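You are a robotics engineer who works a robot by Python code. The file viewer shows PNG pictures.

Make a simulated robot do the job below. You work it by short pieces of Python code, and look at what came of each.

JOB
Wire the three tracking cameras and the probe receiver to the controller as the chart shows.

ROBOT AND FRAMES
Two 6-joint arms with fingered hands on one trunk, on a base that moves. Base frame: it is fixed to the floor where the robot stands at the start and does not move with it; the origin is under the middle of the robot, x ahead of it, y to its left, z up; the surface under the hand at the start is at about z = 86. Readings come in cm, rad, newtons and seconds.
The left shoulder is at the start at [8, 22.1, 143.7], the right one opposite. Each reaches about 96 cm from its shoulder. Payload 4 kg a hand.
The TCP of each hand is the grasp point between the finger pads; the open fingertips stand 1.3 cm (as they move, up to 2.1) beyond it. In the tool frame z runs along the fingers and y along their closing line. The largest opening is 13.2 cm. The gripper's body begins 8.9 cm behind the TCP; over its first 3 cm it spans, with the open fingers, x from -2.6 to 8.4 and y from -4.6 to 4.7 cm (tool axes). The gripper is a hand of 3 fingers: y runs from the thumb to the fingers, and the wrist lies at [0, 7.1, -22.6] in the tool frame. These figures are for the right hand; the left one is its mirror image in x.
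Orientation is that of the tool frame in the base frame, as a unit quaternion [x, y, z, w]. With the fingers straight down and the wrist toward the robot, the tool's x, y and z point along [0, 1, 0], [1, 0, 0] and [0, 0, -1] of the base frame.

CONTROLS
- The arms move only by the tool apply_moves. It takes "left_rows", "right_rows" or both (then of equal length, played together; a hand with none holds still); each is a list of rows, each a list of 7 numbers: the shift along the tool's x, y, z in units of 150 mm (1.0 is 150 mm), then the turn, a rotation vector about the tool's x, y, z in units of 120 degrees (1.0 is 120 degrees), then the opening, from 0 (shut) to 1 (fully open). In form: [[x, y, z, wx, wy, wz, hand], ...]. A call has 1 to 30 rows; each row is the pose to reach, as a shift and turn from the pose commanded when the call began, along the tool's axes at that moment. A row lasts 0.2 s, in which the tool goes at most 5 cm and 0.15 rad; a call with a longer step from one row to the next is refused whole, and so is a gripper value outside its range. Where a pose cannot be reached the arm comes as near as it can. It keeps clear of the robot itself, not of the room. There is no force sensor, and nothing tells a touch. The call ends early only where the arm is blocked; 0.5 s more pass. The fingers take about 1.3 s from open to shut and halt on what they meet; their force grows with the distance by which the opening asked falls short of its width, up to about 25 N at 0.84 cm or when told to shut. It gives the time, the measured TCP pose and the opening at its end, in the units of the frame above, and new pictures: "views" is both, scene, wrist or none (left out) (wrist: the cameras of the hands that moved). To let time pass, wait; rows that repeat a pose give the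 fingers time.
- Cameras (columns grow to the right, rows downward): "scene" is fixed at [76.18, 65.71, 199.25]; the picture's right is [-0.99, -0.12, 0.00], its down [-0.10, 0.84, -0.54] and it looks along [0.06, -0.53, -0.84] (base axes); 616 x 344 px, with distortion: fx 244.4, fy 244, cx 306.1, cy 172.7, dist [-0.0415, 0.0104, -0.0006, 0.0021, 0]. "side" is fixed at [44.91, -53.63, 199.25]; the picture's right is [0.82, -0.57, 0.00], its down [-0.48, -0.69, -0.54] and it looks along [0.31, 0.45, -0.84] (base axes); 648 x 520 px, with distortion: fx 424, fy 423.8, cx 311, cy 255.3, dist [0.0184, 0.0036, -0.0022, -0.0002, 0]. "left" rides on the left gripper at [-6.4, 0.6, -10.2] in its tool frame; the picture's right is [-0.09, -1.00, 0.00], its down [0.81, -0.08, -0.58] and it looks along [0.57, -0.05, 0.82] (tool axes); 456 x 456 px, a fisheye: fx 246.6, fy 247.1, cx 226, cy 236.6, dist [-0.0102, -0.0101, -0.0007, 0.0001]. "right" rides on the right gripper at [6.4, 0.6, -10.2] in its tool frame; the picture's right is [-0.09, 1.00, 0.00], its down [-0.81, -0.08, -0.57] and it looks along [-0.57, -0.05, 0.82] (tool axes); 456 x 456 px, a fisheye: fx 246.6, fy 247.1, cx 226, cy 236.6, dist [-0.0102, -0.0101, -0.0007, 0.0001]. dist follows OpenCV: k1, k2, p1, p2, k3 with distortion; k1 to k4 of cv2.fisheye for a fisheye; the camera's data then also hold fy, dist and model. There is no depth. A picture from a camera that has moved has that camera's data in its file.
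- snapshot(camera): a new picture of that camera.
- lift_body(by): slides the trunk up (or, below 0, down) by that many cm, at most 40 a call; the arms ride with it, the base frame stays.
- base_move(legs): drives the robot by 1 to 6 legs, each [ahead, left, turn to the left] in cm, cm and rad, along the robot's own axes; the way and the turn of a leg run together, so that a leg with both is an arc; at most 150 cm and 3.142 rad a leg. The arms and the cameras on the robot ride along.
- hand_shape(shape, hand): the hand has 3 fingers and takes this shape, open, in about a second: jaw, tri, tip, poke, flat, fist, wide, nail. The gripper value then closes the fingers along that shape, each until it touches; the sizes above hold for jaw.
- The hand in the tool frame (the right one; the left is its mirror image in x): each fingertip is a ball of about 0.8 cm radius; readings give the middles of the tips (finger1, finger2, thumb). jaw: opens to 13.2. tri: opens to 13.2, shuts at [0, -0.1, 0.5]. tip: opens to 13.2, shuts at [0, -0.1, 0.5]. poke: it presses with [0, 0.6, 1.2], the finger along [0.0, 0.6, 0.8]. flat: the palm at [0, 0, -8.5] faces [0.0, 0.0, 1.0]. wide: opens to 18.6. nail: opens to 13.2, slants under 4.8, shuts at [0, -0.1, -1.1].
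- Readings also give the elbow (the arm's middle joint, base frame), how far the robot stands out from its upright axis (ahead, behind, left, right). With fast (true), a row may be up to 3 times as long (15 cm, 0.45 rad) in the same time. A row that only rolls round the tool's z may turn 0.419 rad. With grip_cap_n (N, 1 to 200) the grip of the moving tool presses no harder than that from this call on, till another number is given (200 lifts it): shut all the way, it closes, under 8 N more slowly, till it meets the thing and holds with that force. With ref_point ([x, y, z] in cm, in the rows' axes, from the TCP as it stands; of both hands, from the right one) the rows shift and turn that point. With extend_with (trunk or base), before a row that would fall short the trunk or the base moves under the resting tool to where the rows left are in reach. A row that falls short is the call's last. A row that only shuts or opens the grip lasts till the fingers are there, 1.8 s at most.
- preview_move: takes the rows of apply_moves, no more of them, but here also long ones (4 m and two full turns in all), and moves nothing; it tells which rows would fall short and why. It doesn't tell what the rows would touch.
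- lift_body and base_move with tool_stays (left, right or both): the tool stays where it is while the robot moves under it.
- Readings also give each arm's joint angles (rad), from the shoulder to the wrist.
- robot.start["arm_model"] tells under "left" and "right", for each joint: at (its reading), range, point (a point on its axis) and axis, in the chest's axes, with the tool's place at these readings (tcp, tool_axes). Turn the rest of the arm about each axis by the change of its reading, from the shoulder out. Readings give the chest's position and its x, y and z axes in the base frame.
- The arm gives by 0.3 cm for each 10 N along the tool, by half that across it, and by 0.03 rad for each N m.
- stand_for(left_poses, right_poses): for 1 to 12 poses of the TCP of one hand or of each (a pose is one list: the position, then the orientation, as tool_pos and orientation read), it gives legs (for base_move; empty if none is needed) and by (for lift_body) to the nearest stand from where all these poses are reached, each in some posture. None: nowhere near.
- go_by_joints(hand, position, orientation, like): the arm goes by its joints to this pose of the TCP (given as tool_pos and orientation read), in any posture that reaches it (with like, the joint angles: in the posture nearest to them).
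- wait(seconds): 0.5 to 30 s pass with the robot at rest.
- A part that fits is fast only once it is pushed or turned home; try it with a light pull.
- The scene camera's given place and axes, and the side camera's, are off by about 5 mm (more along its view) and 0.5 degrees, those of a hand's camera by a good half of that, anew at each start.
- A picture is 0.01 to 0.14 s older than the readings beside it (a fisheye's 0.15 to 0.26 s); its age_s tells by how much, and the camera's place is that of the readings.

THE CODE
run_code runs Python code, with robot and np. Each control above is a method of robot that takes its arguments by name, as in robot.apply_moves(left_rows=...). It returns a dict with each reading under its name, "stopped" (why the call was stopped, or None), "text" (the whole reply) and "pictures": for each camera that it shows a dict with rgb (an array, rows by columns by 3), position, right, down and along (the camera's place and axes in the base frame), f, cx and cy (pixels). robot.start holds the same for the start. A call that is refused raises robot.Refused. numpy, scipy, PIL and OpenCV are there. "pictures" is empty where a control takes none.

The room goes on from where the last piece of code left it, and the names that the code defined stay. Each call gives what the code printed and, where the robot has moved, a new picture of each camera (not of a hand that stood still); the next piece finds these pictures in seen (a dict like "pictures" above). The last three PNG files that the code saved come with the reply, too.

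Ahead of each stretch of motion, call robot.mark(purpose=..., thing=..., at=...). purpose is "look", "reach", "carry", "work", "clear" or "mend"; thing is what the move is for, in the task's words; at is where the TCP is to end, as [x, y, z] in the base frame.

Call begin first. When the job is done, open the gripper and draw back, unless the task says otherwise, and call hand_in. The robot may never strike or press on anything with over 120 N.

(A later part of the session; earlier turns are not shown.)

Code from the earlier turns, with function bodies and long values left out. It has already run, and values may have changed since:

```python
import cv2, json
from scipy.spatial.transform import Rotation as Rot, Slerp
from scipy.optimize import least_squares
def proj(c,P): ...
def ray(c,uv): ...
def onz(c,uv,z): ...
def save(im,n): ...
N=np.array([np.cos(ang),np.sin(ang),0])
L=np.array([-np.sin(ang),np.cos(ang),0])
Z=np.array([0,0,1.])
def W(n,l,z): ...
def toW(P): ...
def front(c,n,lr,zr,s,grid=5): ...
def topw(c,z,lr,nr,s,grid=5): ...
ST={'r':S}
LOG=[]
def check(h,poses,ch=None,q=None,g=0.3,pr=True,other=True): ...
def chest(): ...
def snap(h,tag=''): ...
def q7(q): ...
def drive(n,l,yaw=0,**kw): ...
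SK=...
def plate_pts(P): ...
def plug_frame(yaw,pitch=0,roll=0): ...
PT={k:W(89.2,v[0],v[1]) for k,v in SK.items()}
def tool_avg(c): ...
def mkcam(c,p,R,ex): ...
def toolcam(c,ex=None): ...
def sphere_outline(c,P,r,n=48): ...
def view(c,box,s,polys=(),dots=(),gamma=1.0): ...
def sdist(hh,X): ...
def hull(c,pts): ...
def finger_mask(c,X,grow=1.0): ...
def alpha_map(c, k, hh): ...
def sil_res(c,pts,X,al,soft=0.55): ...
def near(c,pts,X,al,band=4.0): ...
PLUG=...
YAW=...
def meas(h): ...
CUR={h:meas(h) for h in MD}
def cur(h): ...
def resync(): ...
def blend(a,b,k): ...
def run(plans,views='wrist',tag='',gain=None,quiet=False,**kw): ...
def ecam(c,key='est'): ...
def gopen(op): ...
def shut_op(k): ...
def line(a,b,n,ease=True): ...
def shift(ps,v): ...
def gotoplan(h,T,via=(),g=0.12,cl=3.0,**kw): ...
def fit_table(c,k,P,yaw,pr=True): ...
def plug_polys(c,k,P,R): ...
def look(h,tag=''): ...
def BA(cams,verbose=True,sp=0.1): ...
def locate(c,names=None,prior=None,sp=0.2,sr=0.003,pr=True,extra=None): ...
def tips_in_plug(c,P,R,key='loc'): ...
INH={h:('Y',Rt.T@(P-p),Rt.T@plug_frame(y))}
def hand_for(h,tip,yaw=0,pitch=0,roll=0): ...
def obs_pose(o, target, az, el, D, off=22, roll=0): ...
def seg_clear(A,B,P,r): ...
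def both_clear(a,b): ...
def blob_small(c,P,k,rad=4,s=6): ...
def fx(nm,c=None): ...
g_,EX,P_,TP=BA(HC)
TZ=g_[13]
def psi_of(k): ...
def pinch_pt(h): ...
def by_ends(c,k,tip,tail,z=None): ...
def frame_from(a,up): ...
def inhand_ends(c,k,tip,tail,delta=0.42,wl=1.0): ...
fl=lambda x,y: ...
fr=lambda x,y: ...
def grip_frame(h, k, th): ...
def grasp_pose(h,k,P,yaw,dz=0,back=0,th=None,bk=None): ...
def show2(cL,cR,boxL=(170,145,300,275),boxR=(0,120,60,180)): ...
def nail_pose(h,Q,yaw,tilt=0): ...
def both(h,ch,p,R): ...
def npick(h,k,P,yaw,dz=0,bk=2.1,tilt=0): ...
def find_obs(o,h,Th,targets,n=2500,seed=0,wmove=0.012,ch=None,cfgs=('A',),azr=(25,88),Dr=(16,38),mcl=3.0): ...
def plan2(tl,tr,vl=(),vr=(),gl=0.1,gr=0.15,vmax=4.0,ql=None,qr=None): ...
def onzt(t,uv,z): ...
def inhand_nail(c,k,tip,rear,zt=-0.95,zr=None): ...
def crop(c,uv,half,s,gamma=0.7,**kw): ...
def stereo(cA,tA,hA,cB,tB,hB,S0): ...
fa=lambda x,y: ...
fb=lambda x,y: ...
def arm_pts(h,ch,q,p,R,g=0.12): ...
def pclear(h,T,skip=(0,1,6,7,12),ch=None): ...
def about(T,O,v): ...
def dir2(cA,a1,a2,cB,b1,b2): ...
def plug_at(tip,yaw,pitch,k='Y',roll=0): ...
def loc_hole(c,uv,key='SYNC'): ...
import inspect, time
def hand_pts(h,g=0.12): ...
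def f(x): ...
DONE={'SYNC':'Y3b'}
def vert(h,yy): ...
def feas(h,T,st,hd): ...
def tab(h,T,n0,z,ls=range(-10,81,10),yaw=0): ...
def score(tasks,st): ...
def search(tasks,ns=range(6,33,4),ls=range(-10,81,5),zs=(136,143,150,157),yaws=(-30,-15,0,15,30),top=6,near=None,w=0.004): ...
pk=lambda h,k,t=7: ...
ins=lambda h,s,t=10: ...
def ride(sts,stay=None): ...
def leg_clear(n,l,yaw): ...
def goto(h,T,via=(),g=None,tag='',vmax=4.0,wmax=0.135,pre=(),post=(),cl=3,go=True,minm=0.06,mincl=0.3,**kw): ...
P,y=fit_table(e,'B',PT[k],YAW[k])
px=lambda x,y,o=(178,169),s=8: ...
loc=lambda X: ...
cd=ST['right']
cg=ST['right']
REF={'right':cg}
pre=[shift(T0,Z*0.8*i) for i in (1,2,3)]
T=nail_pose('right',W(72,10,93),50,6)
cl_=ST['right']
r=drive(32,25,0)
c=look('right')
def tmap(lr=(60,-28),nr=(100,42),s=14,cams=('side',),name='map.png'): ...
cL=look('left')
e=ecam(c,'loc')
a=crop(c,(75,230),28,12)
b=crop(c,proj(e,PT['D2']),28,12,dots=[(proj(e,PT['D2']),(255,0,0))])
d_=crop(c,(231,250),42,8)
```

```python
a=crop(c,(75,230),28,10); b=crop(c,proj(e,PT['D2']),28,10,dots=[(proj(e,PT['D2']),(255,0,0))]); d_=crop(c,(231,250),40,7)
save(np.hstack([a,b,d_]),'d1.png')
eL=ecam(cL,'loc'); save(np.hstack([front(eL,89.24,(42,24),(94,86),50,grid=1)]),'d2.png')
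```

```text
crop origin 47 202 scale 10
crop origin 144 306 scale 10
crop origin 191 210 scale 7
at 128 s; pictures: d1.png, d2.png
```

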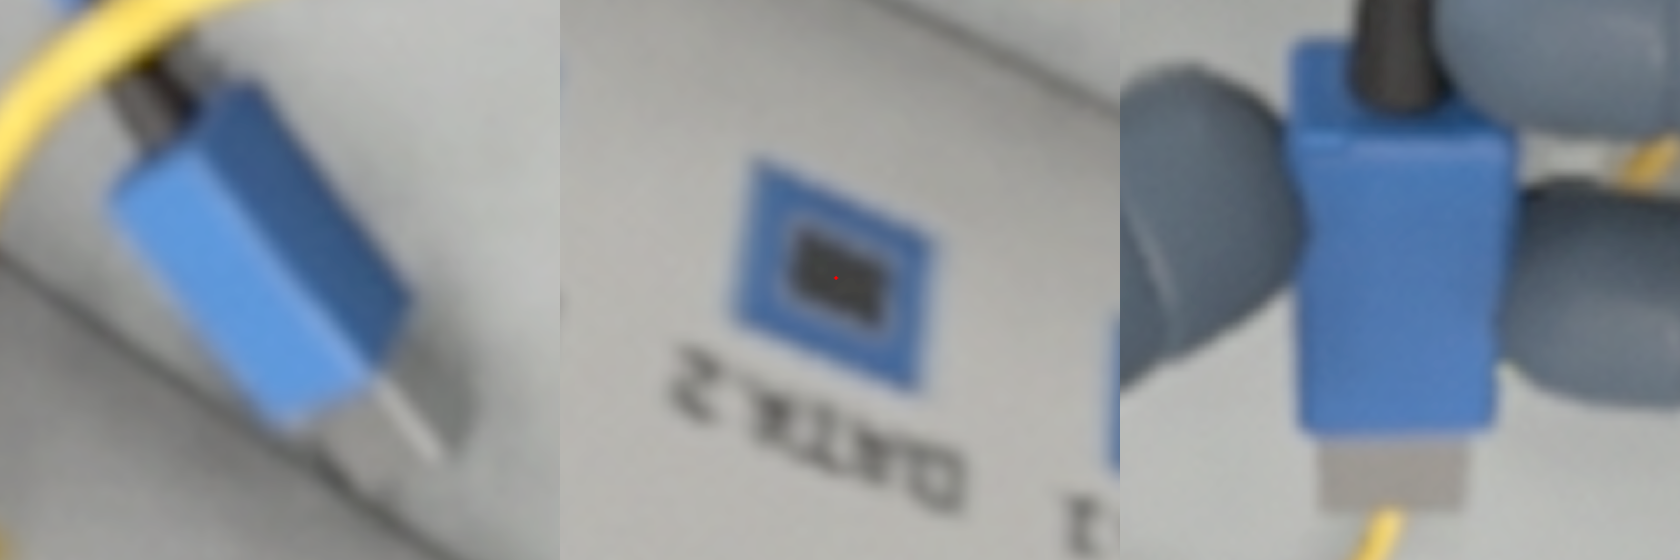

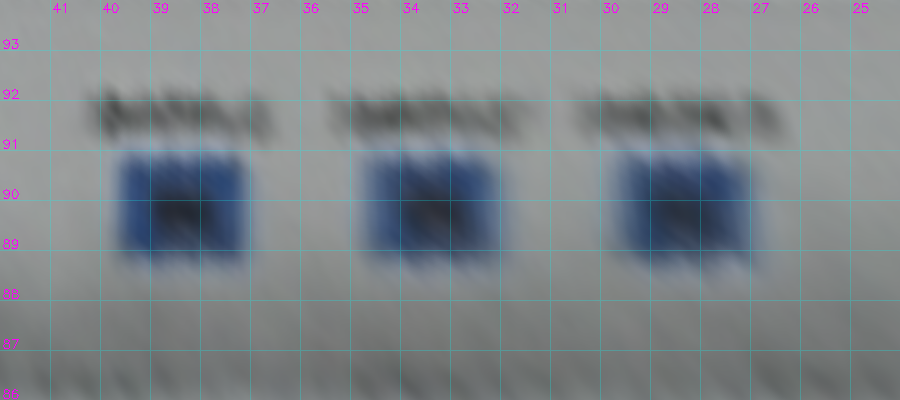

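```python
pxd=lambda x,y:np.array([190+x/8,190+y/8])
ed=ecam(cd,'meas'); 
for t in (1.0,1.1,1.2):
    Rp=plug_frame(y); loc=lambda X:(Rp.T@(X-P)).round(2)
    print(t,'rear bottom',loc(onz(ed,pxd(300,203),TZ+0.03)),'rear top',loc(onz(ed,pxd(300,322),TZ+t-0.03)),'front top',loc(onz(ed,pxd(335,655),TZ+t-0.03)),'tip',loc(onz(ed,pxd(345,742),TZ+t/2+0.4)),'w',loc(onz(ed,pxd(192,480),TZ+t-.1)),loc(onz(ed,pxd(440,465),TZ+t-.1)),'tipw',loc(onz(ed,pxd(260,700),TZ+t/2+.4)),loc(onz(ed,pxd(424,692),TZ+t/2+.4)))
save(front(e,89.24,(36,31),(92,87.5),160,grid=0.5),'d1.png')
```

```text
1.0 rear bottom [-1.75  0.2  -0.34] rear top [-1.62  0.18  0.6 ] front top [1.08 0.17 0.6 ] tip [2.04 0.17 0.53] w [-0.44 -0.56  0.53] [-0.43  0.9   0.53] tipw [ 1.56 -0.36  0.53] [1.58 0.72 0.53]
1.1 rear bottom [-1.75  0.2  -0.34] rear top [-1.7   0.19  0.7 ] front top [0.97 0.18 0.7 ] tip [1.98 0.17 0.58] w [-0.54 -0.54  0.63] [-0.52  0.9   0.63] tipw [ 1.5  -0.35  0.58] [1.52 0.72 0.58]
1.2 rear bottom [-1.75  0.2  -0.34] rear top [-1.78  0.2   0.8 ] front top [0.86 0.19 0.8 ] tip [1.92 0.18 0.63] w [-0.63 -0.53  0.73] [-0.62  0.9   0.73] tipw [ 1.44 -0.34  0.63] [1.46 0.72 0.63]
at 128 s; pictures: d1.png
```

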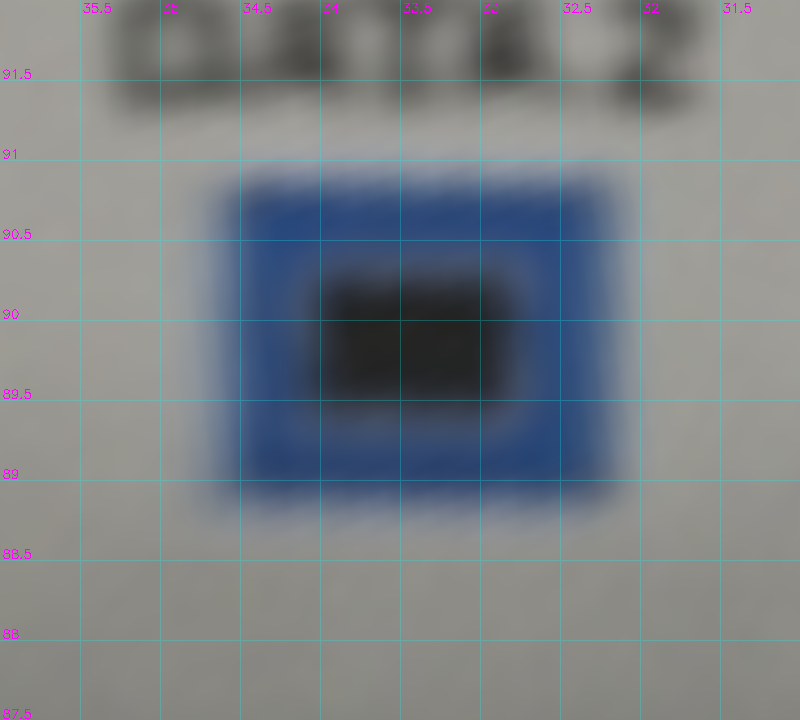

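```python
PLUG['B'].update(Lb=2.7,t=1.15,w=1.5,pin=1.08,pw=1.12,pt=0.8)
def flat_inhand(c,k,tipL,tipR,rearL,rearR,ref,pr=True):
    # plug still parallel to the table plane as it was at the grasp (picture ref)
    d=PLUG[k]; pg,Rg=ref['meas']; e=mkcam(c,pg,Rg,EX[c['name']])
    A=[onz(e,u,TZ+d['t']/2+d['pt']/2) for u in(tipL,tipR)]; B=[onz(e,u,TZ+d['t']-0.03) for u in(rearL,rearR)]
    a=np.mean(A,0); b=np.mean(B,0); v=a-b; v[2]=0; Rw=frame_from(v,Z); tip=a-Z*d['pt']/2
    ang_=lambda X:np.degrees(np.arcsin((X[1]-X[0])@Rw[:,0]/np.linalg.norm(X[1]-X[0]))).round(1)
    if pr: print('len',np.linalg.norm(v).round(2),'tipw',np.linalg.norm(A[0]-A[1]).round(2),'w',np.linalg.norm(B[0]-B[1]).round(2),'skew',ang_(A),ang_(B),'tip in tool',(Rg.T@(tip-pg)).round(2),'dir',(Rg.T@Rw[:,0]).round(3))
    return k,Rg.T@(tip-Rw[:,0]*(d['pin']+d['Lb']/2)-pg),Rg.T@Rw
q=lambda x,y:np.array([191+(x-1120)/7,210+y/7])
INH['right']=flat_inhand(c,'B',q(1320,511),q(1466,507),q(1292,135),q(1515,133),cg)
S=PT['D3']; T=hand_for('right',S-1.0*N,0,0,0); print(toW(T[0]).round(2),'lean',np.degrees(np.arcsin(T[1][:,2]@N)))
for dd in (-1,0,0.5,1.08): print(dd,pclear('right',hand_for('right',S+dd*N)))
t=toolcam(c); k_,Pt,Rp_=INH['right']; save(crop(c,(231,245),48,8,polys=plug_polys(t,'B',Pt,Rp_)),'d1.png')
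```

```text
len 3.73 tipw 1.11 w 1.36 skew -2.6 -1.0 tip in tool [-3.02 -0.21 -0.72] dir [-0.991 -0.102  0.083]
[85.28 28.27 88.9 ] lean 4.7606291890388155
-1 (0.5, 1, 24, np.float64(0.2))
0 (-0.5, 1, 24, np.float64(0.22))
0.5 (-0.9, 1, 24, np.float64(0.23))
1.08 (-0.9, 1, 24, np.float64(0.25))
crop origin 183 197 scale 8
at 128 s; pictures: d1.png
```

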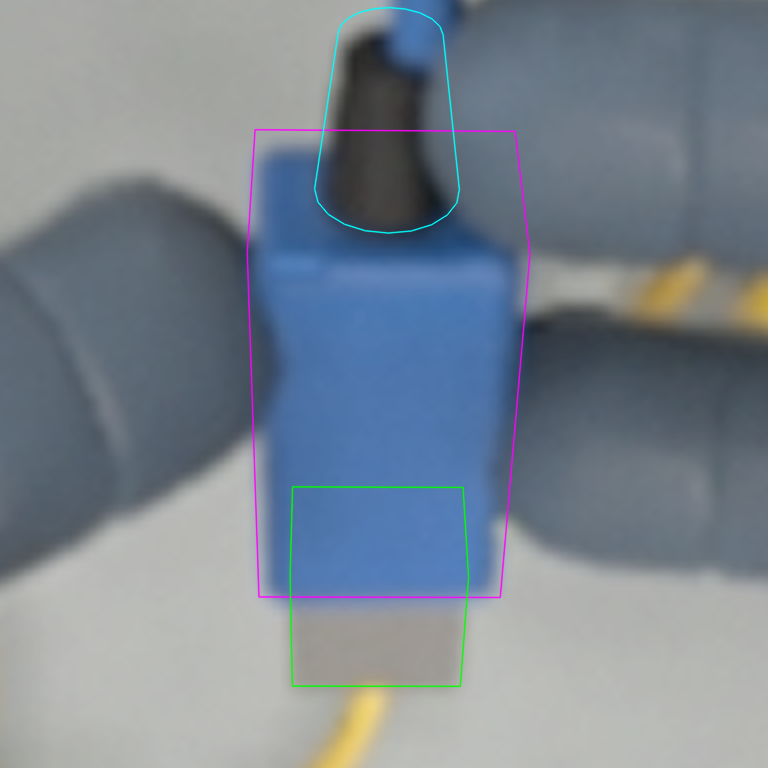

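```python
PLUG['B'].update(t=1.1,w=1.42)
OFF=W(-0.1,-0.25,0.0)   # true minus read, from the last locate
T=hand_for('right',S-0.9*N-OFF,0,2.5,0)
robot.mark(purpose='carry',thing='blue data plug to DATA 3',at=T[0].tolist())
r=goto('right',T,via=[W(78,28,92)],post=[shift(T,W(-2,0,0.3))],tag='preD3',vmax=3,wmax=0.11)
def sock_view(h,s,half=50,sc=8,names=None,extra=None):
    c=ST[h]; c.pop('loc',None); locate(c,names or [x for x in SK if x!=s and x not in DONE],extra=extra); e=ecam(c,'loc' if 'loc' in c else 'est'); k,Pt,Rp=INH[h]; d=PLUG[k]; S=PT[s]
    hole=np.array([S+L*a*(d['pw']/2+.05)+Z*b*(d['pt']/2+.03) for a,b in((-1,-1),(-1,1),(1,1),(1,-1))]); pl=np.array([S+L*a*1.2+Z*b for a,b in((-1,-1),(-1,1),(1,1),(1,-1))])
    p,R=c.get('loc',c['est']); Rw=R@Rp; tip=p+R@Pt+Rw[:,0]*(d['Lb']/2+d['pin']); w=toW(Rw[:,0])
    print('model tip-socket',toW(tip-S).round(2),'yaw %.1f pitch %.1f roll %.1f'%(np.degrees(np.arctan2(w[1],w[0])),np.degrees(np.arcsin(w[2])),np.degrees(np.arcsin(Rw[2,1]))))
    ctr=(229,255)
    save(np.hstack([crop(c,ctr,half,sc,gamma=0.6),crop(c,ctr,half,sc,gamma=0.6,polys=plug_polys(toolcam(c),k,Pt,Rp)+[(proj(e,hole),(255,0,0)),(proj(e,pl),(255,255,0))])]),'d1.png'); return c,e
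c,e=sock_view('right','D3',55)
```

```text
right {'n': 11, 'marg': np.float64(0.18), 'at': 8, 'jstep': np.float64(0.11), 'clear': (0.8, 1, 24), 'cat': 10, 'other': np.float64(4.2), 'qend': [-0.65, 0.42, 1.09, -0.66, -1.78, -1.02]}
right W [85.35 28.39 88.76] err [-0.17 -0.13 -0.01] [0.1 0.3 0.2] open 1.03 [[1.15, 1.27, -1.08], [-1.2, 1.35, -1.11], [-0.05, -1.32, -1.3]] t 130.7
no landmarks
model tip-socket [-0.88  0.19 -0.01] yaw 0.1 pitch 2.3 roll 0.1
crop origin 174 200 scale 8
crop origin 174 200 scale 8
at 131 s; pictures: scene, right, side, d1.png
```

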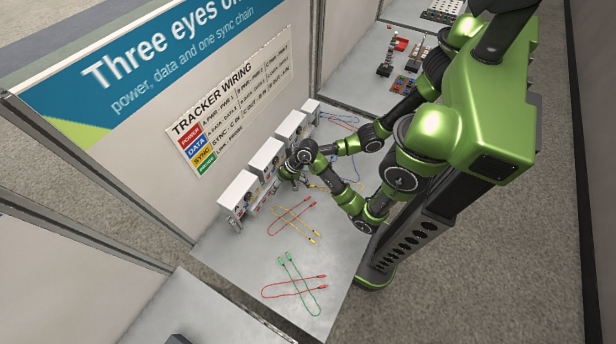

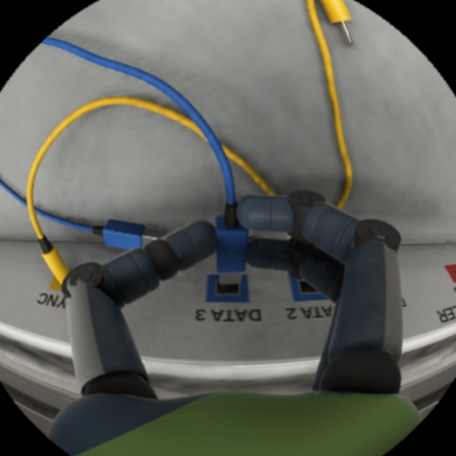

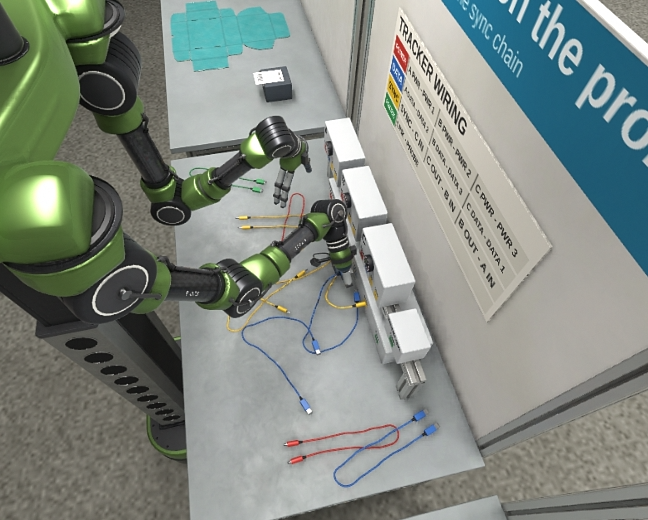

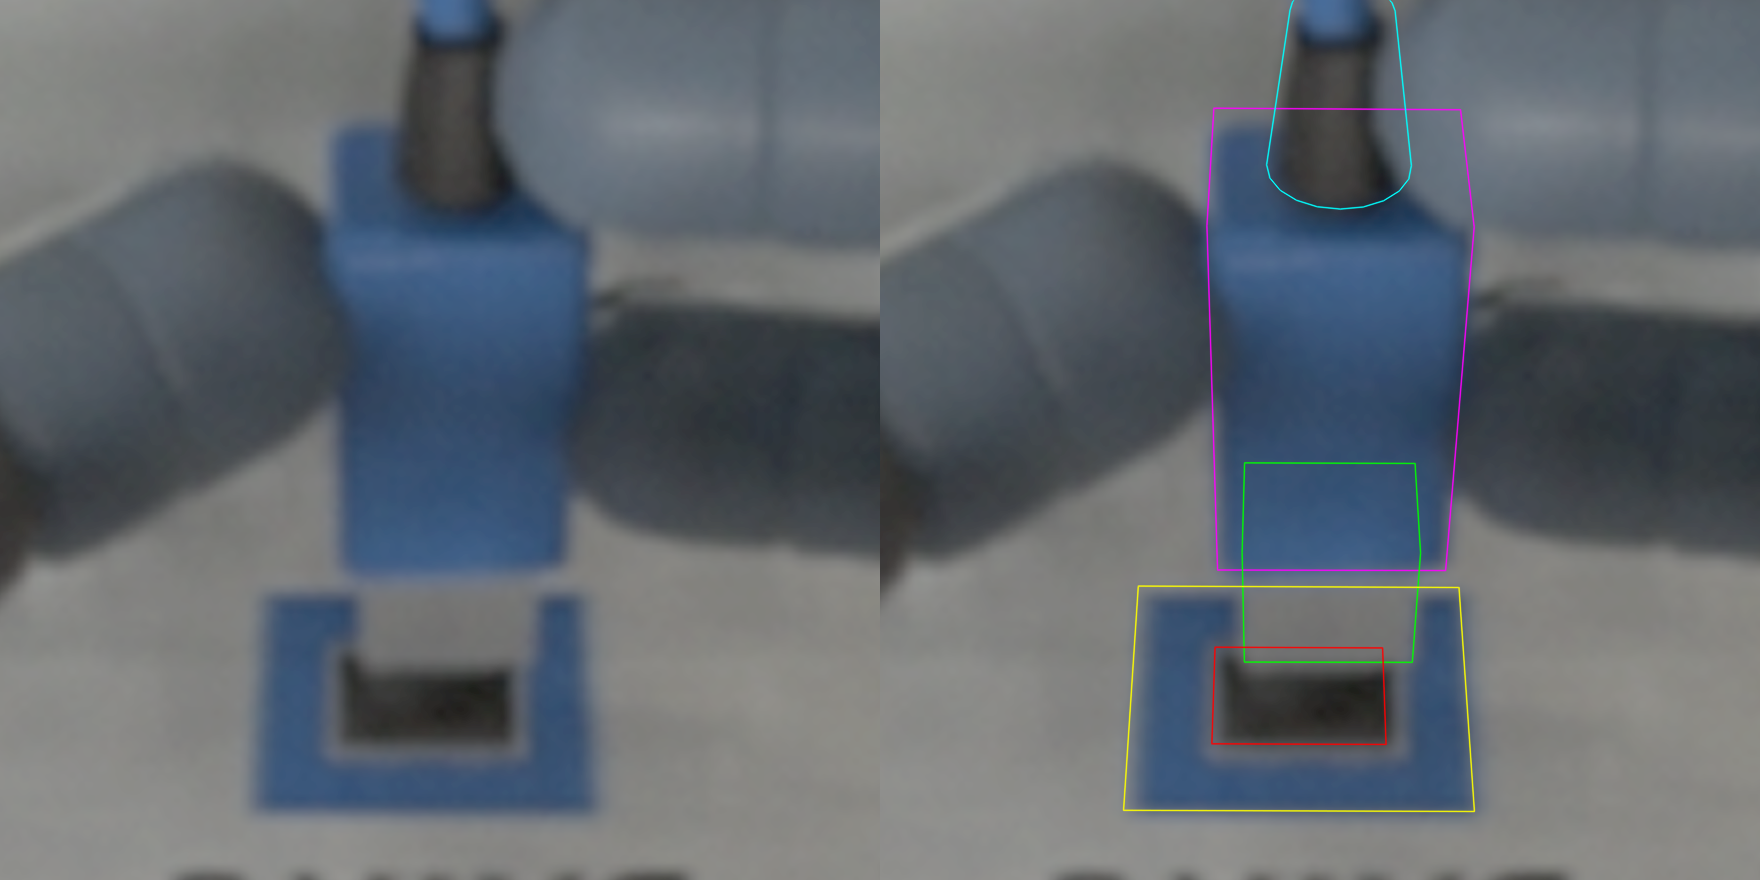

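```python
def colour_alpha(im,k):
    im=im.astype(float); R_,G_,B_=im[...,0],im[...,1],im[...,2]
    return {'B':B_-R_,'R':R_-(G_+B_)/2,'G':G_-R_,'Y':(R_+G_)/2-B_}[k]
def plate_edges(e,s,which='TLR',zr=(0.35,0.8),lr=(-0.9,0.9),w=0.38):
    S=PT[s]; k=SK[s][2]; A=colour_alpha(e['rgb'],k).astype(np.float32); out=[]
    for E in which:
        nrm,tan,d0,rr={'T':(Z,L,1.0,lr),'L':(L,Z,1.2,zr),'R':(-L,Z,1.2,zr),'B':(-Z,L,1.0,(0.85,1.05)),'b':(-Z,L,1.0,(-1.05,-0.85))}[E]; off=0
        for it in range(4):
            ds=np.linspace(-w,w,39); ts=np.linspace(*rr,12); P=S+(d0+off+ds[:,None,None])*nrm+ts[None,:,None]*tan; uv=proj(e,P).astype(np.float32)
            v=cv2.remap(A,uv[...,0],uv[...,1],cv2.INTER_CUBIC).mean(1); g=np.maximum(-np.gradient(v),0); g=np.maximum(g-0.35*g.max(),0); off+=(g*ds).sum()/g.sum()
        out.append((S+d0*nrm+np.mean(rr)*tan,nrm,proj(e,S+(d0+off)*nrm+np.mean(rr)*tan),E,off))
    return out
def plate_loc(c,items,sp=(0.2,0.3,0.06),pr=True):
    p0=(c['est'][0]+c['meas'][0])/2; R0=blend(c['est'],tool_avg(c),0.6)[1]; p0=p0+OFF; h=c['name']; x=np.zeros(3)
    cam=lambda x:mkcam(c,p0+W(*x),R0,EX[h])
    for it in range(2):
        Es=[q for s,kw in items.items() for q in plate_edges(cam(x),s,**kw)]
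        def res(x):
            e=cam(x); r=[]
            for P,nrm,uv,E,off in Es:
                v=ray(e,uv); X=e['position']+v*((P-e['position'])@N)/(v@N); r.append((X-P)@nrm/0.025)
            return np.r_[r,x/np.array(sp)]
        x=least_squares(res,x).x
    c['loc']=(p0+W(*x),R0)
    if pr: print('loc-cmd',toW(c['loc'][0]-c['est'][0]).round(2),'loc-meas',toW(c['loc'][0]-c['meas'][0]).round(2),'res',dict(zip([q[3] for q in Es],(res(x)*0.025).round(2).tolist())))
    return ecam(c,'loc')
def upd(c,tip,rear,h=None,pr=True):
    # tip, rear: pixels of the tip's feature and the body's rear feature; pivot about the grip
    h=h or c['name']; k,Pt,Rp=INH[h]; d=PLUG[k]; t=toolcam(c); a=d['Lb']/2
    F=np.array([[a+d['pin'],0,0 if d['round'] else d['pt']/2],[-a,0,0 if d['round'] else d['t']/2-0.03]]); s0=-Pt[0]/Rp[0,0]; G=Pt+Rp[:,0]*s0
    def f(x):
        R=Rp@Rot.from_euler('ZY',[x[2],-x[3]],degrees=True).as_matrix(); return G+Rp[:,0]*x[0]+Rp[:,1]*x[1]-R[:,0]*s0,R
    def res(x):
        P,R=f(x); return np.r_[((proj(t,F@R.T+P)-[tip,rear])/[[.2,.2],[.3,.4]]).ravel(),x/[.15,.2,5,4]]
    x=least_squares(res,np.zeros(4)).x; INH[h]=(k,*f(x))
    if pr: print('in hand: fwd %.2f left %.2f yaw %.1f pitch %.1f'%tuple(x))
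def rel(c,s):
    k,Pt,Rp=INH[c['name']]; d=PLUG[k]; p,R=c['loc']; Rw=R@Rp; tip=p+R@Pt+Rw[:,0]*(d['Lb']/2+d['pin']); w=toW(Rw[:,0]); o=toW(tip-PT[s])
    print('tip-socket',o.round(2),'yaw %.1f pitch %.1f roll %.1f lean %.1f'%(np.degrees(np.arctan2(w[1],w[0])),np.degrees(np.arcsin(w[2])),np.degrees(np.arcsin(Rw[2,1])),np.degrees(np.arcsin(R[:,2]@N)))); return o
Q=lambda x,y,o=(174,200),s=8:np.array([o[0]+x/s,o[1]+y/s])
e=plate_loc(c,{'D3':dict(which='TLRb',zr=(-0.3,0.8))}); upd(c,Q(446,668),Q(457,231)); rel(c,'D3')
```

```text
loc-cmd [-0.11 -0.05  0.04] loc-meas [-0.02  0.01  0.04] res {'T': -0.02, 'L': -0.01, 'R': -0.01, 'b': -0.02}
in hand: fwd 0.06 left -0.02 yaw 0.1 pitch 0.1
tip-socket [-0.93  0.13  0.03] yaw 0.2 pitch 2.3 roll 0.1 lean 7.0
at 131 s; pictures: none, as the robot has not moved
```

```python
def step(h,dv,lean=0,n=3,cap=5,tag='ins',yaw=0,roll=0,show=True,g=0):
    T0=cur(h); k,Pt,Rp=INH[h]; G=T0[0]+T0[1]@(Pt-Rp[:,0]*Pt[0]/Rp[0,0]); T1=shift(about(T0,G,-lean*L+yaw*Z+roll*N),W(*dv)); print('clear',pclear(h,T1))
    c0=ST[h]; r=run({h:(line(T0,T1,n,False),g)},tag=tag,grip_cap_n=cap); c=ST[h]; x0=196 if h=='right' else 190
    if show: save(np.hstack([view(x,(x0,200,x0+70,305),7,gamma=0.6) for x in (c0,c)]),'d1.png')
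    return c
robot.mark(purpose='work',thing='blue data plug into DATA 3',at=(PT['D3']-2*N).tolist())
c=step('right',(1.2,-0.13,-0.02),lean=0.7,n=4)
```

```text
clear (-0.2, 1, 24, np.float64(0.25))
right W [86.2  28.24 88.71] err [-0.45 -0.09 -0.04] [ 0.  -0.  -0.4] open 1.04 [[1.15, 1.27, -1.08], [-1.2, 1.35, -1.11], [0.03, -1.37, -1.33]] t 131.9
at 132 s; pictures: scene, right, side, d1.png
```

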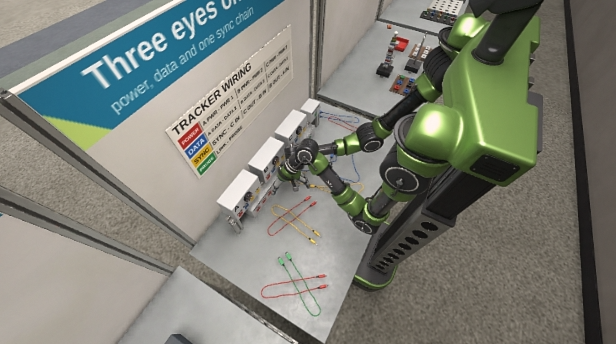

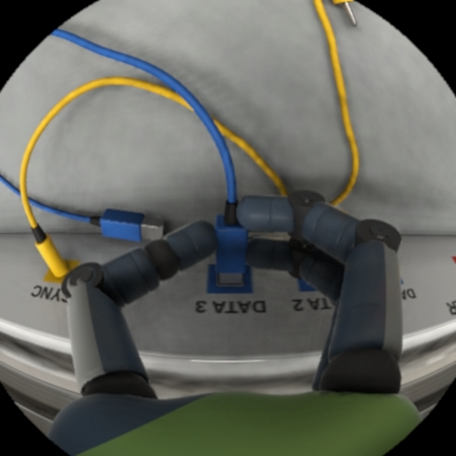

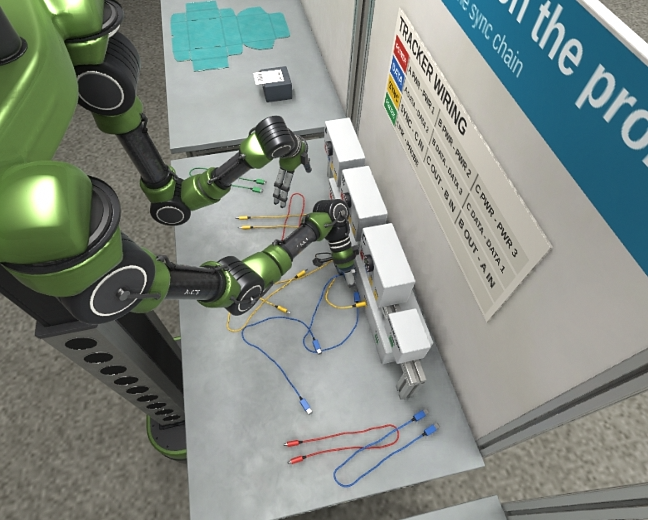

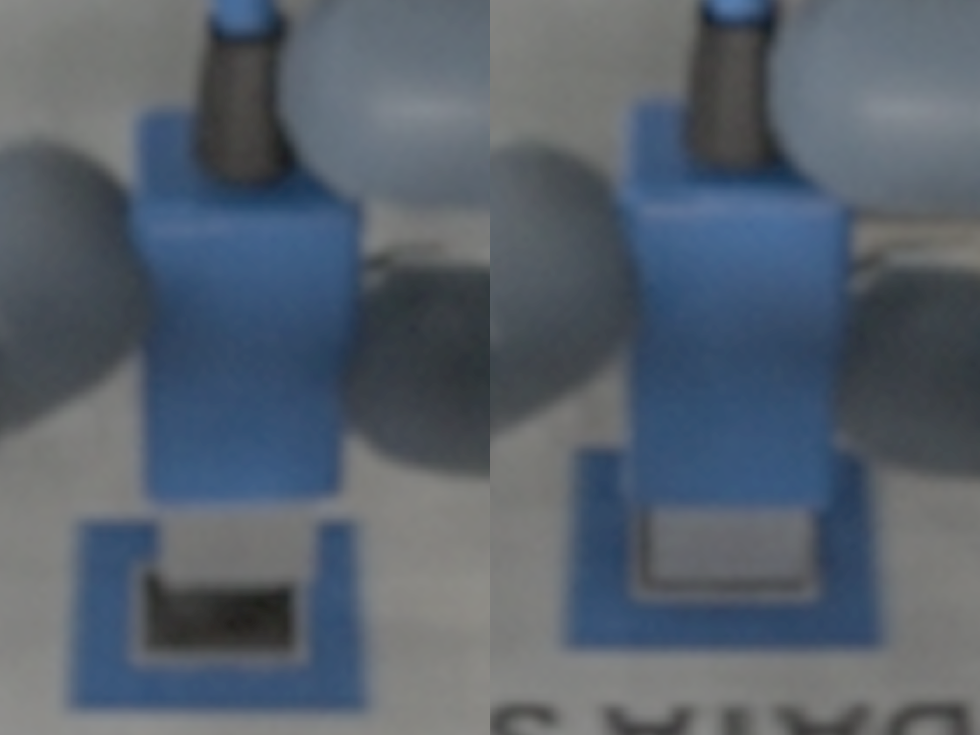

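```python
def steps(h,lst,cap=5,tag='ins',show=True,g=0):
    T0=cur(h); k,Pt,Rp=INH[h]; ps=[]
    for dv,lean,n in lst:
        G=T0[0]+T0[1]@(Pt-Rp[:,0]*Pt[0]/Rp[0,0]); T1=shift(about(T0,G,-lean*L if np.isscalar(lean) else W(lean[0],-lean[1],lean[2])),W(*dv)); ps+=line(T0,T1,n,False); T0=T1
    print('clear',pclear(h,T1)); c0=ST[h]; r=run({h:(ps,g)},tag=tag,grip_cap_n=cap); c=ST[h]; x0=196 if h=='right' else 190
    if show: save(np.hstack([view(x,(x0,200,x0+70,305),7,gamma=0.6) for x in (c0,c)]),'d1.png')
    return c
c=steps('right',[((0.1,0,0.24),0.8,2),((0.7,0,0.03),2.2,3)])
```

```text
clear (-0.4, 1, 24, np.float64(0.27))
right W [86.73 28.23 88.93] err [-0.76 -0.1  -0.09] [-0.1  0.5  0.2] open 1.06 [[1.17, 1.29, -1.24], [-1.18, 1.37, -1.06], [-0.05, -1.29, -1.23]] t 133.3
at 133 s; pictures: scene, right, side, d1.png
```

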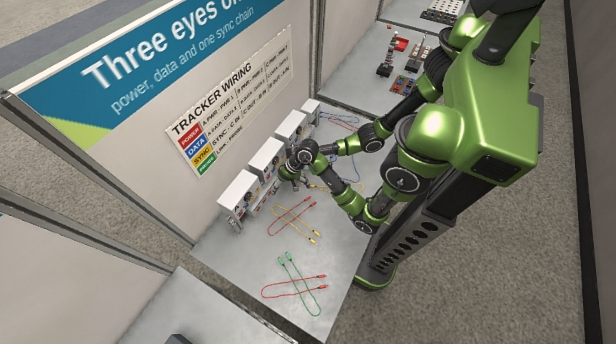

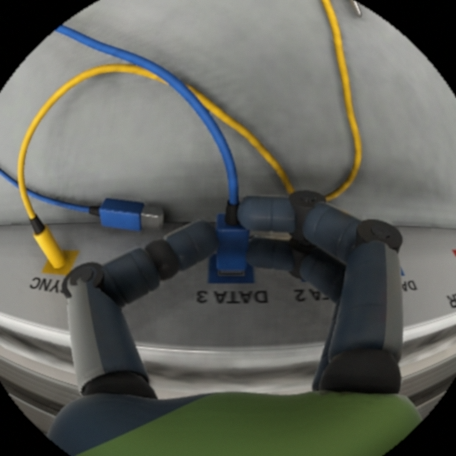

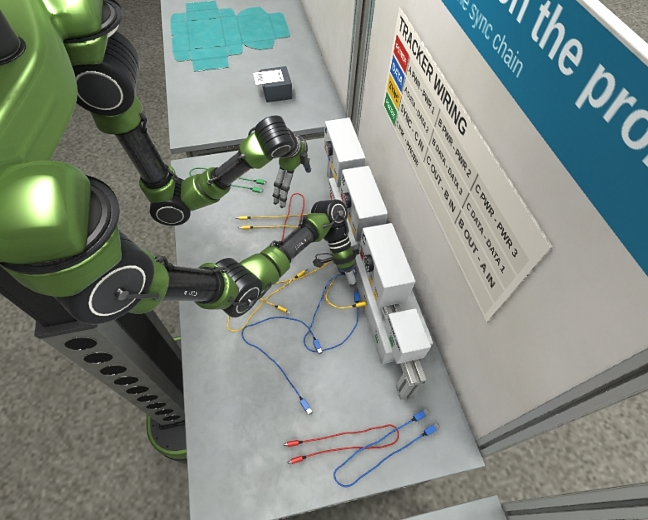

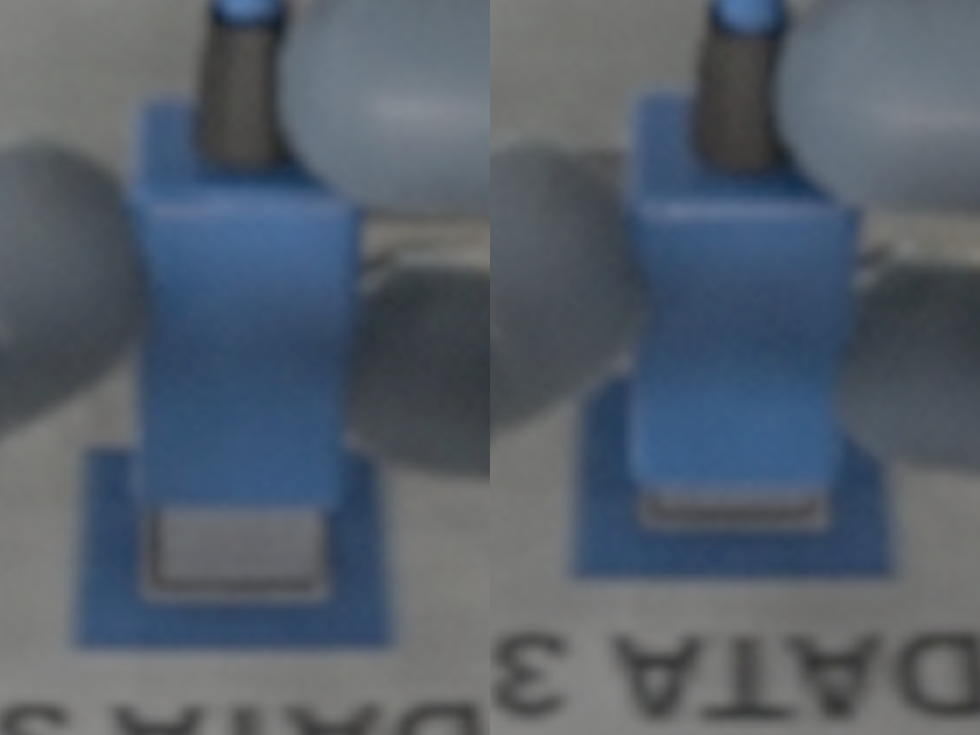

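```python
def inhole(c,s,fr,rear,x0=None,zr=(0.3,0.8),which='TLR'):
    x0=x0 or (196 if c['name']=='right' else 190); q=lambda u:np.array([x0+(u[0]%490)/7,200+u[1]/7]); fr,rear=q(fr),q(rear)
    e=plate_loc(c,{s:dict(which=which,zr=zr)}); k=SK[s][2]; d=PLUG[k]; S=PT[s]; a=d['Lb']/2
    F=np.array([[a,0,d['t']/2-0.03],[-a,0,d['t']/2-0.03]]) if not d['round'] else np.array([[a,0,d['t']/2-0.03],[-a,0,0.0]])
    def f(x): R=plug_frame(x[1],x[2]); return S-R[:,0]*(x[0]+a),R
    o=least_squares(lambda x:(proj(e,F@f(x)[1].T+f(x)[0])-[fr,rear]).ravel(),[0.5,0,0]); P,R=f(o.x); p,Rh=c['loc']
    print('gap %.2f yaw %.1f pitch %.1f'%tuple(o.x),'res',o.fun.round(1),'mid in tool',(Rh.T@(P-p)).round(2),'was',INH[c['name']][1].round(2)); return o.x
cs_=[x for x in LOG if x['name']=='right' and x.get('tag')=='ins']
inhole(cs_[-2],'D3',(240,507),(250,195)); inhole(cs_[-1],'D3',(735,486),(747,197))
```

```text
loc-cmd [-0.35 -0.01 -0.03] loc-meas [0.1  0.08 0.01] res {'T': 0.0, 'L': 0.0, 'R': 0.01}
gap 0.92 yaw -0.9 pitch 6.7 res [-0.3 -0.   0.1  0. ] mid in tool [-0.8   0.02 -0.78] was [-0.67  0.02 -0.91]
loc-cmd [-0.66 -0.1  -0.08] loc-meas [ 0.1  -0.    0.01] res {'T': 0.01, 'L': 0.01, 'R': 0.01}
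gap 0.41 yaw -0.2 pitch 4.8 res [ 0.  0. -0. -0.] mid in tool [-0.79  0.07 -0.64] was [-0.67  0.02 -0.91]
at 133 s; pictures: none, as the robot has not moved
```

```python
c=steps('right',[((0.0,0,0.25),0,2),((0.25,0,0.02),0.8,2)])
```

```text
clear (-0.5, 1, 24, np.float64(0.28))
right W [87.11 28.31 89.19] err [-0.65 -0.02 -0.11] [-0.   0.4 -0.2] open 1.05 [[1.17, 1.29, -1.24], [-1.18, 1.37, -1.06], [-0.04, -1.25, -1.2]] t 134.4
at 134 s; pictures: scene, right, side, d1.png
```

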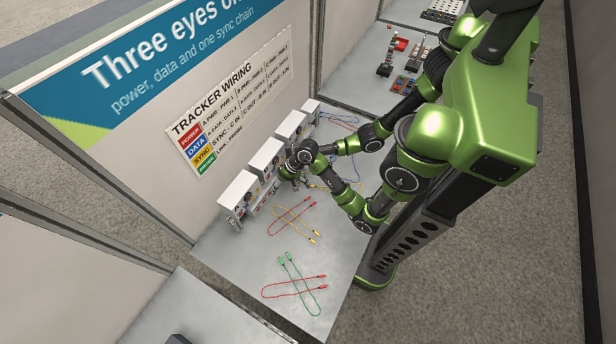

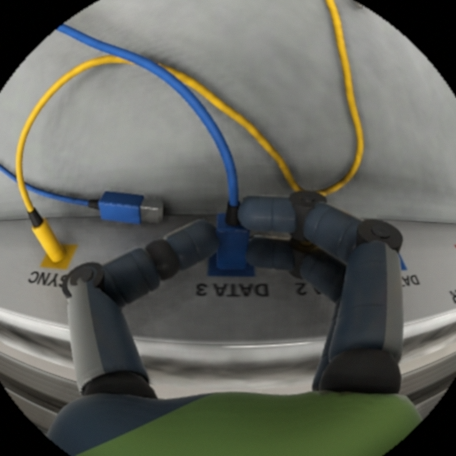

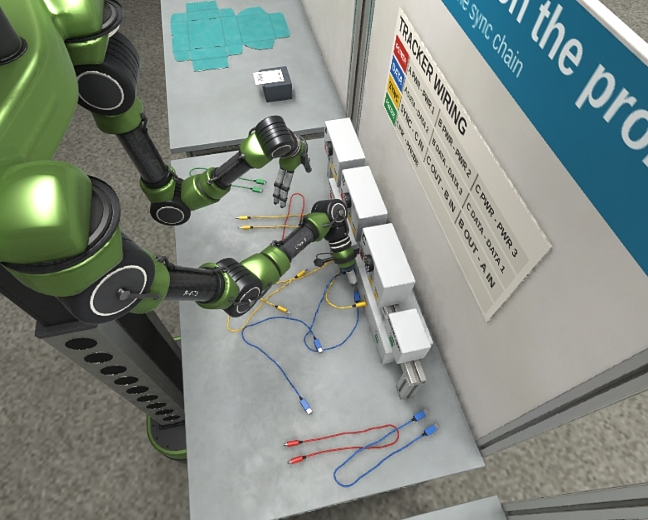

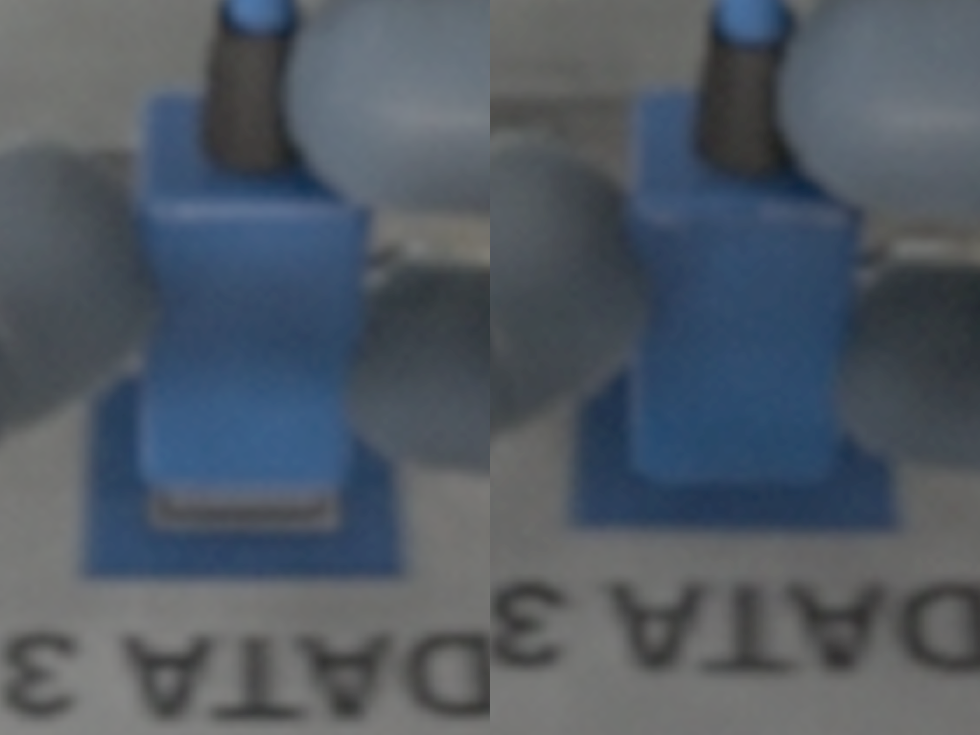

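```python
x=inhole(c,'D3',(733,484),(746,203),zr=(0.55,0.85))
robot.mark(purpose='work',thing='light pull on the blue plug in DATA 3',at=(cur('right')[0]-0.9*N).tolist())
c=steps('right',[((-0.95,0,-0.05),0,3)])
```

```text
loc-cmd [-0.65 -0.09 -0.13] loc-meas [ 0.   -0.06 -0.02] res {'T': 0.01, 'L': 0.02, 'R': 0.02}
gap -0.12 yaw -0.7 pitch 5.8 res [0. 0. 0. 0.] mid in tool [-1.01  0.04 -0.38] was [-0.67  0.02 -0.91]
clear (0.5, 1, 24, np.float64(0.26))
right W [87.02 28.29 89.38] err [ 0.21 -0.04  0.13] [ 0.2 -0.1 -0.3] open 0.98 [[1.24, 1.22, -1.18], [-1.18, 1.37, -1.06], [-0.04, -1.25, -1.2]] t 135.4
at 135 s; pictures: scene, side, d1.png
```

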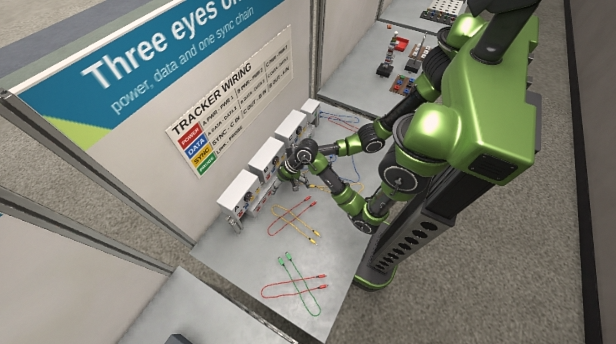

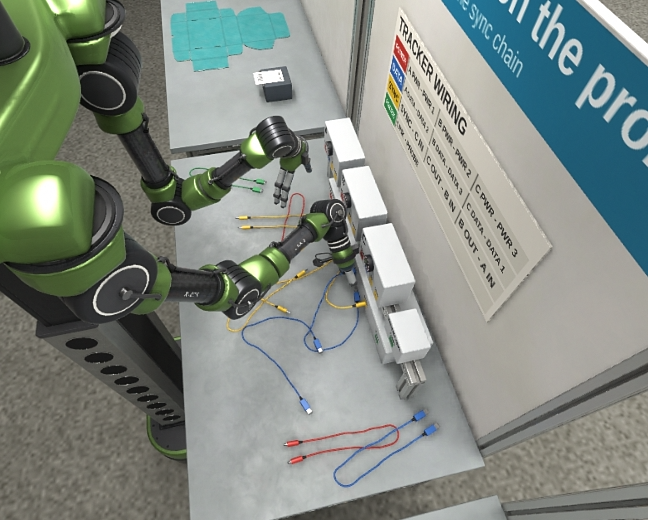

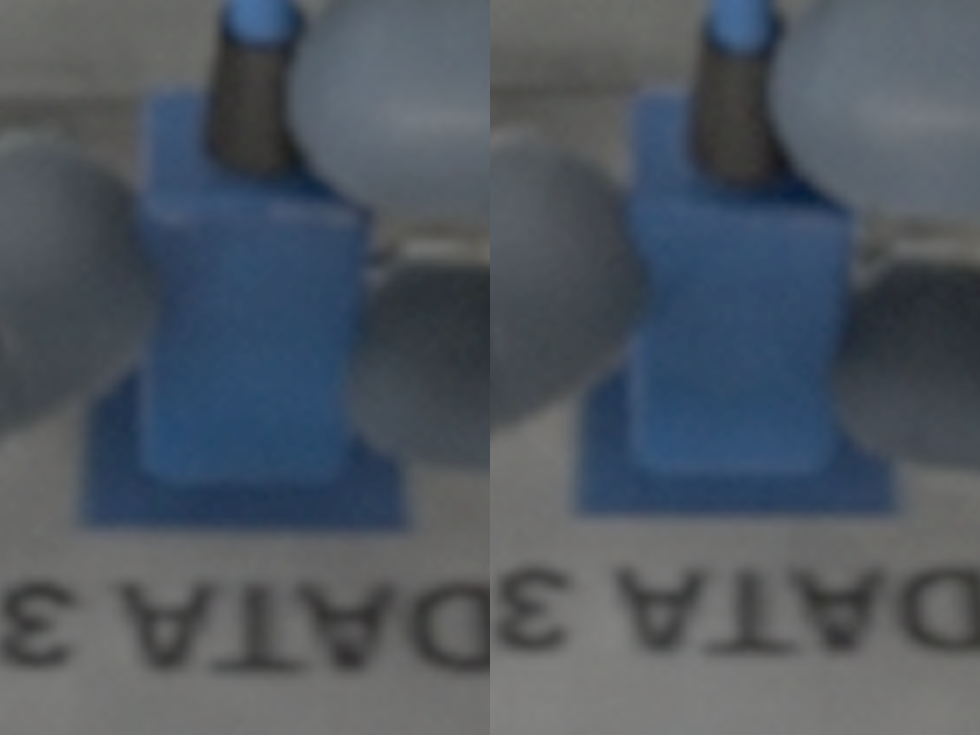

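```python
DONE['D3']='B1b'
def release(h,op,back=(-1.0,0,2.8)):
    T0=cur(h); robot.mark(purpose='clear',thing='seated plug',at=(T0[0]+W(*back)).tolist())
    run({h:([T0],gopen(op))},views='none'); CUR[h]=T0
    return [shift(T0,W(*back)*0.4),shift(T0,W(*back))]
k='B3b'; PT[k]=PT[k]+plug_frame(YAW[k])[:,0]*(-0.15)+Z*(TZ+0.55-PT[k][2])
T=shift(npick('right','B',PT[k],YAW[k],2.5,2.15,7),-OFF)
up=release('right',2.2)
robot.mark(purpose='reach',thing='blue data plug',at=T[0].tolist())
r=goto('right',T,via=[W(74,24,98),W(76,-22,98),W(90,-22,95)],pre=up,tag='pre'+k,vmax=4.4)
```

```text
right W [86.73 28.26 89.3 ] err [-0.08 -0.07  0.05] [ 0.   0.1 -0.3] open 2.4 [[1.16, 1.93, -1.05], [-1.17, 1.89, -1.06], [-0.05, -2.08, -1.16]] t 136.4
right {'n': 19, 'marg': np.float64(0.17), 'at': 1, 'jstep': np.float64(0.19), 'clear': (0.9, 1, 24), 'cat': 0, 'other': np.float64(4.5), 'qend': [0.3, 0.44, 1.06, -0.6, -1.07, -1.91]}
right W [ 95.18 -18.55  88.51] err [-0.21  0.04  0.06] [ 0.3 -0.2 -0.1] open 2.4 [[1.16, 1.93, -1.05], [-1.17, 1.89, -1.06], [-0.05, -2.08, -1.16]] t 141.5
at 141 s; pictures: scene, right, side
```

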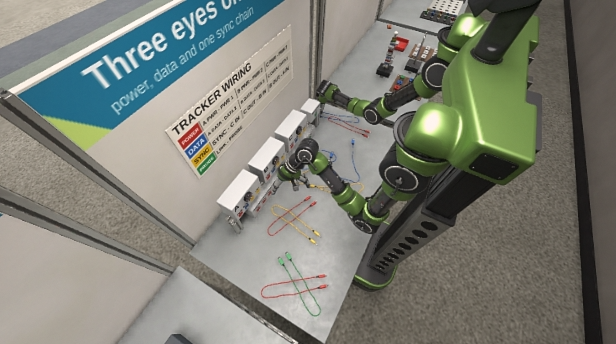

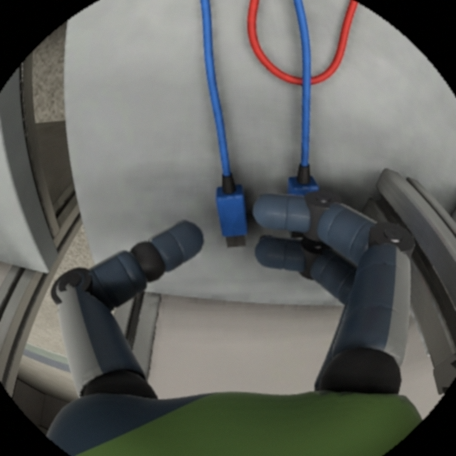

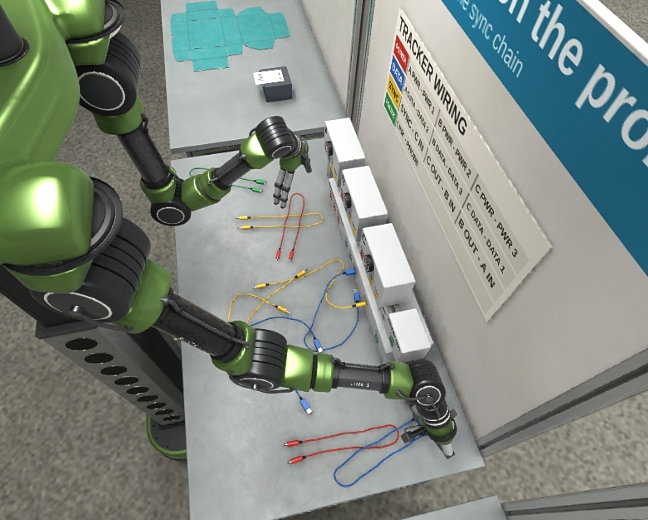

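```python
def fitk(h,k,P=None,yaw=None,half=45,sc=8):
    c=ST[h]; e=ecam(c,'est'); P,y=fit_table(e,k[0],PT[k]-OFF if P is None else P,YAW[k] if yaw is None else yaw)
    save(crop(e,proj(e,P),half,sc,gamma=0.6,polys=plug_polys(e,k[0],P,plug_frame(y))),'d1.png'); return P,y
P,y=fitk('right','B3b')
```

```text
plug moved by [-0.14  0.17] yaw 17.3 rms 0.219 1192
crop origin 187 167 scale 8
at 141 s; pictures: d1.png
```

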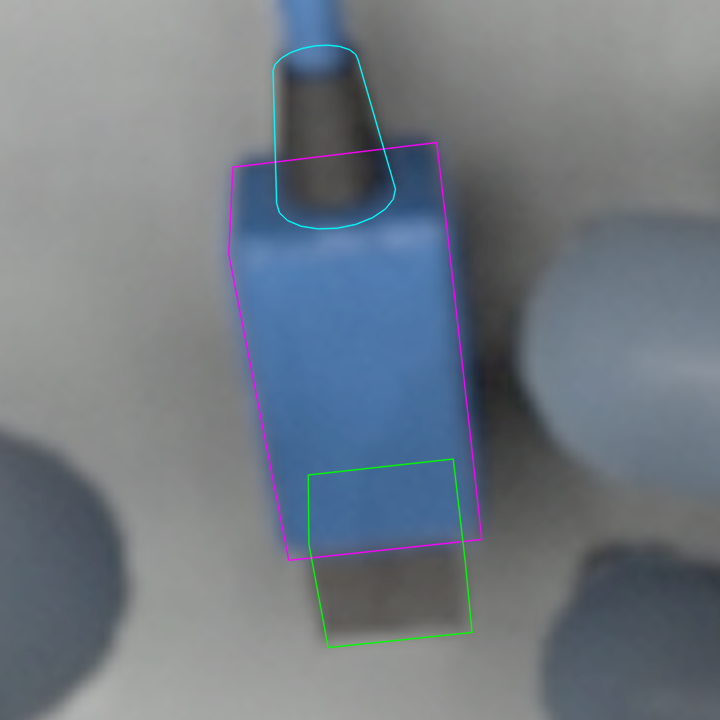

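```python
def grab(h,k,P,y,tilt,bk=2.0,dy=0,dz=-0.32,cap=5):
    s=1 if h=='right' else -1; T=npick(h,k[0],P,y,dz+1.2*np.sin(np.radians(tilt)),bk,tilt); T=about(T,T[0],Z*dy*s)
    robot.mark(purpose='reach',thing={'B':'blue data plug','R':'red power plug','Y':'yellow sync plug','G':'green probe plug'}[k[0]],at=T[0].tolist())
    ps=line(cur(h),T,3); print(check(h,ps,pr=False)['marg'])
    r=run({h:(ps,None)},tag='down'); cd=ST[h]
    r=run({h:([T],0)},tag='shut',grip_cap_n=cap); cg=ST[h]; REF[h]=cg; x0=196 if h=='right' else 190
    save(np.hstack([view(x,(x0,200,x0+70,305),7,gamma=0.6) for x in (cd,cg)]),'d1.png'); return cg
cg=grab('right','B3b',P-plug_frame(y)[:,0]*0.05,y,9,dy=2)
```

```text
0.96
right W [ 95.25 -18.48  86.27] err [-0.14 -0.07  0.44] [ 0.6 -0.1 -0.3] open 2.37 [[1.16, 1.93, -1.05], [-1.21, 1.92, -1.22], [-0.05, -2.08, -1.16]] t 142.6
right W [ 95.18 -18.45  86.2 ] err [-0.2  -0.05  0.38] [ 0.4 -0.1 -0.1] open 1.24 [[1.14, 1.44, -1.1], [-1.17, 1.5, -1.21], [0.03, -1.28, -1.26]] t 144.0
at 144 s; pictures: scene, right, side, d1.png
```

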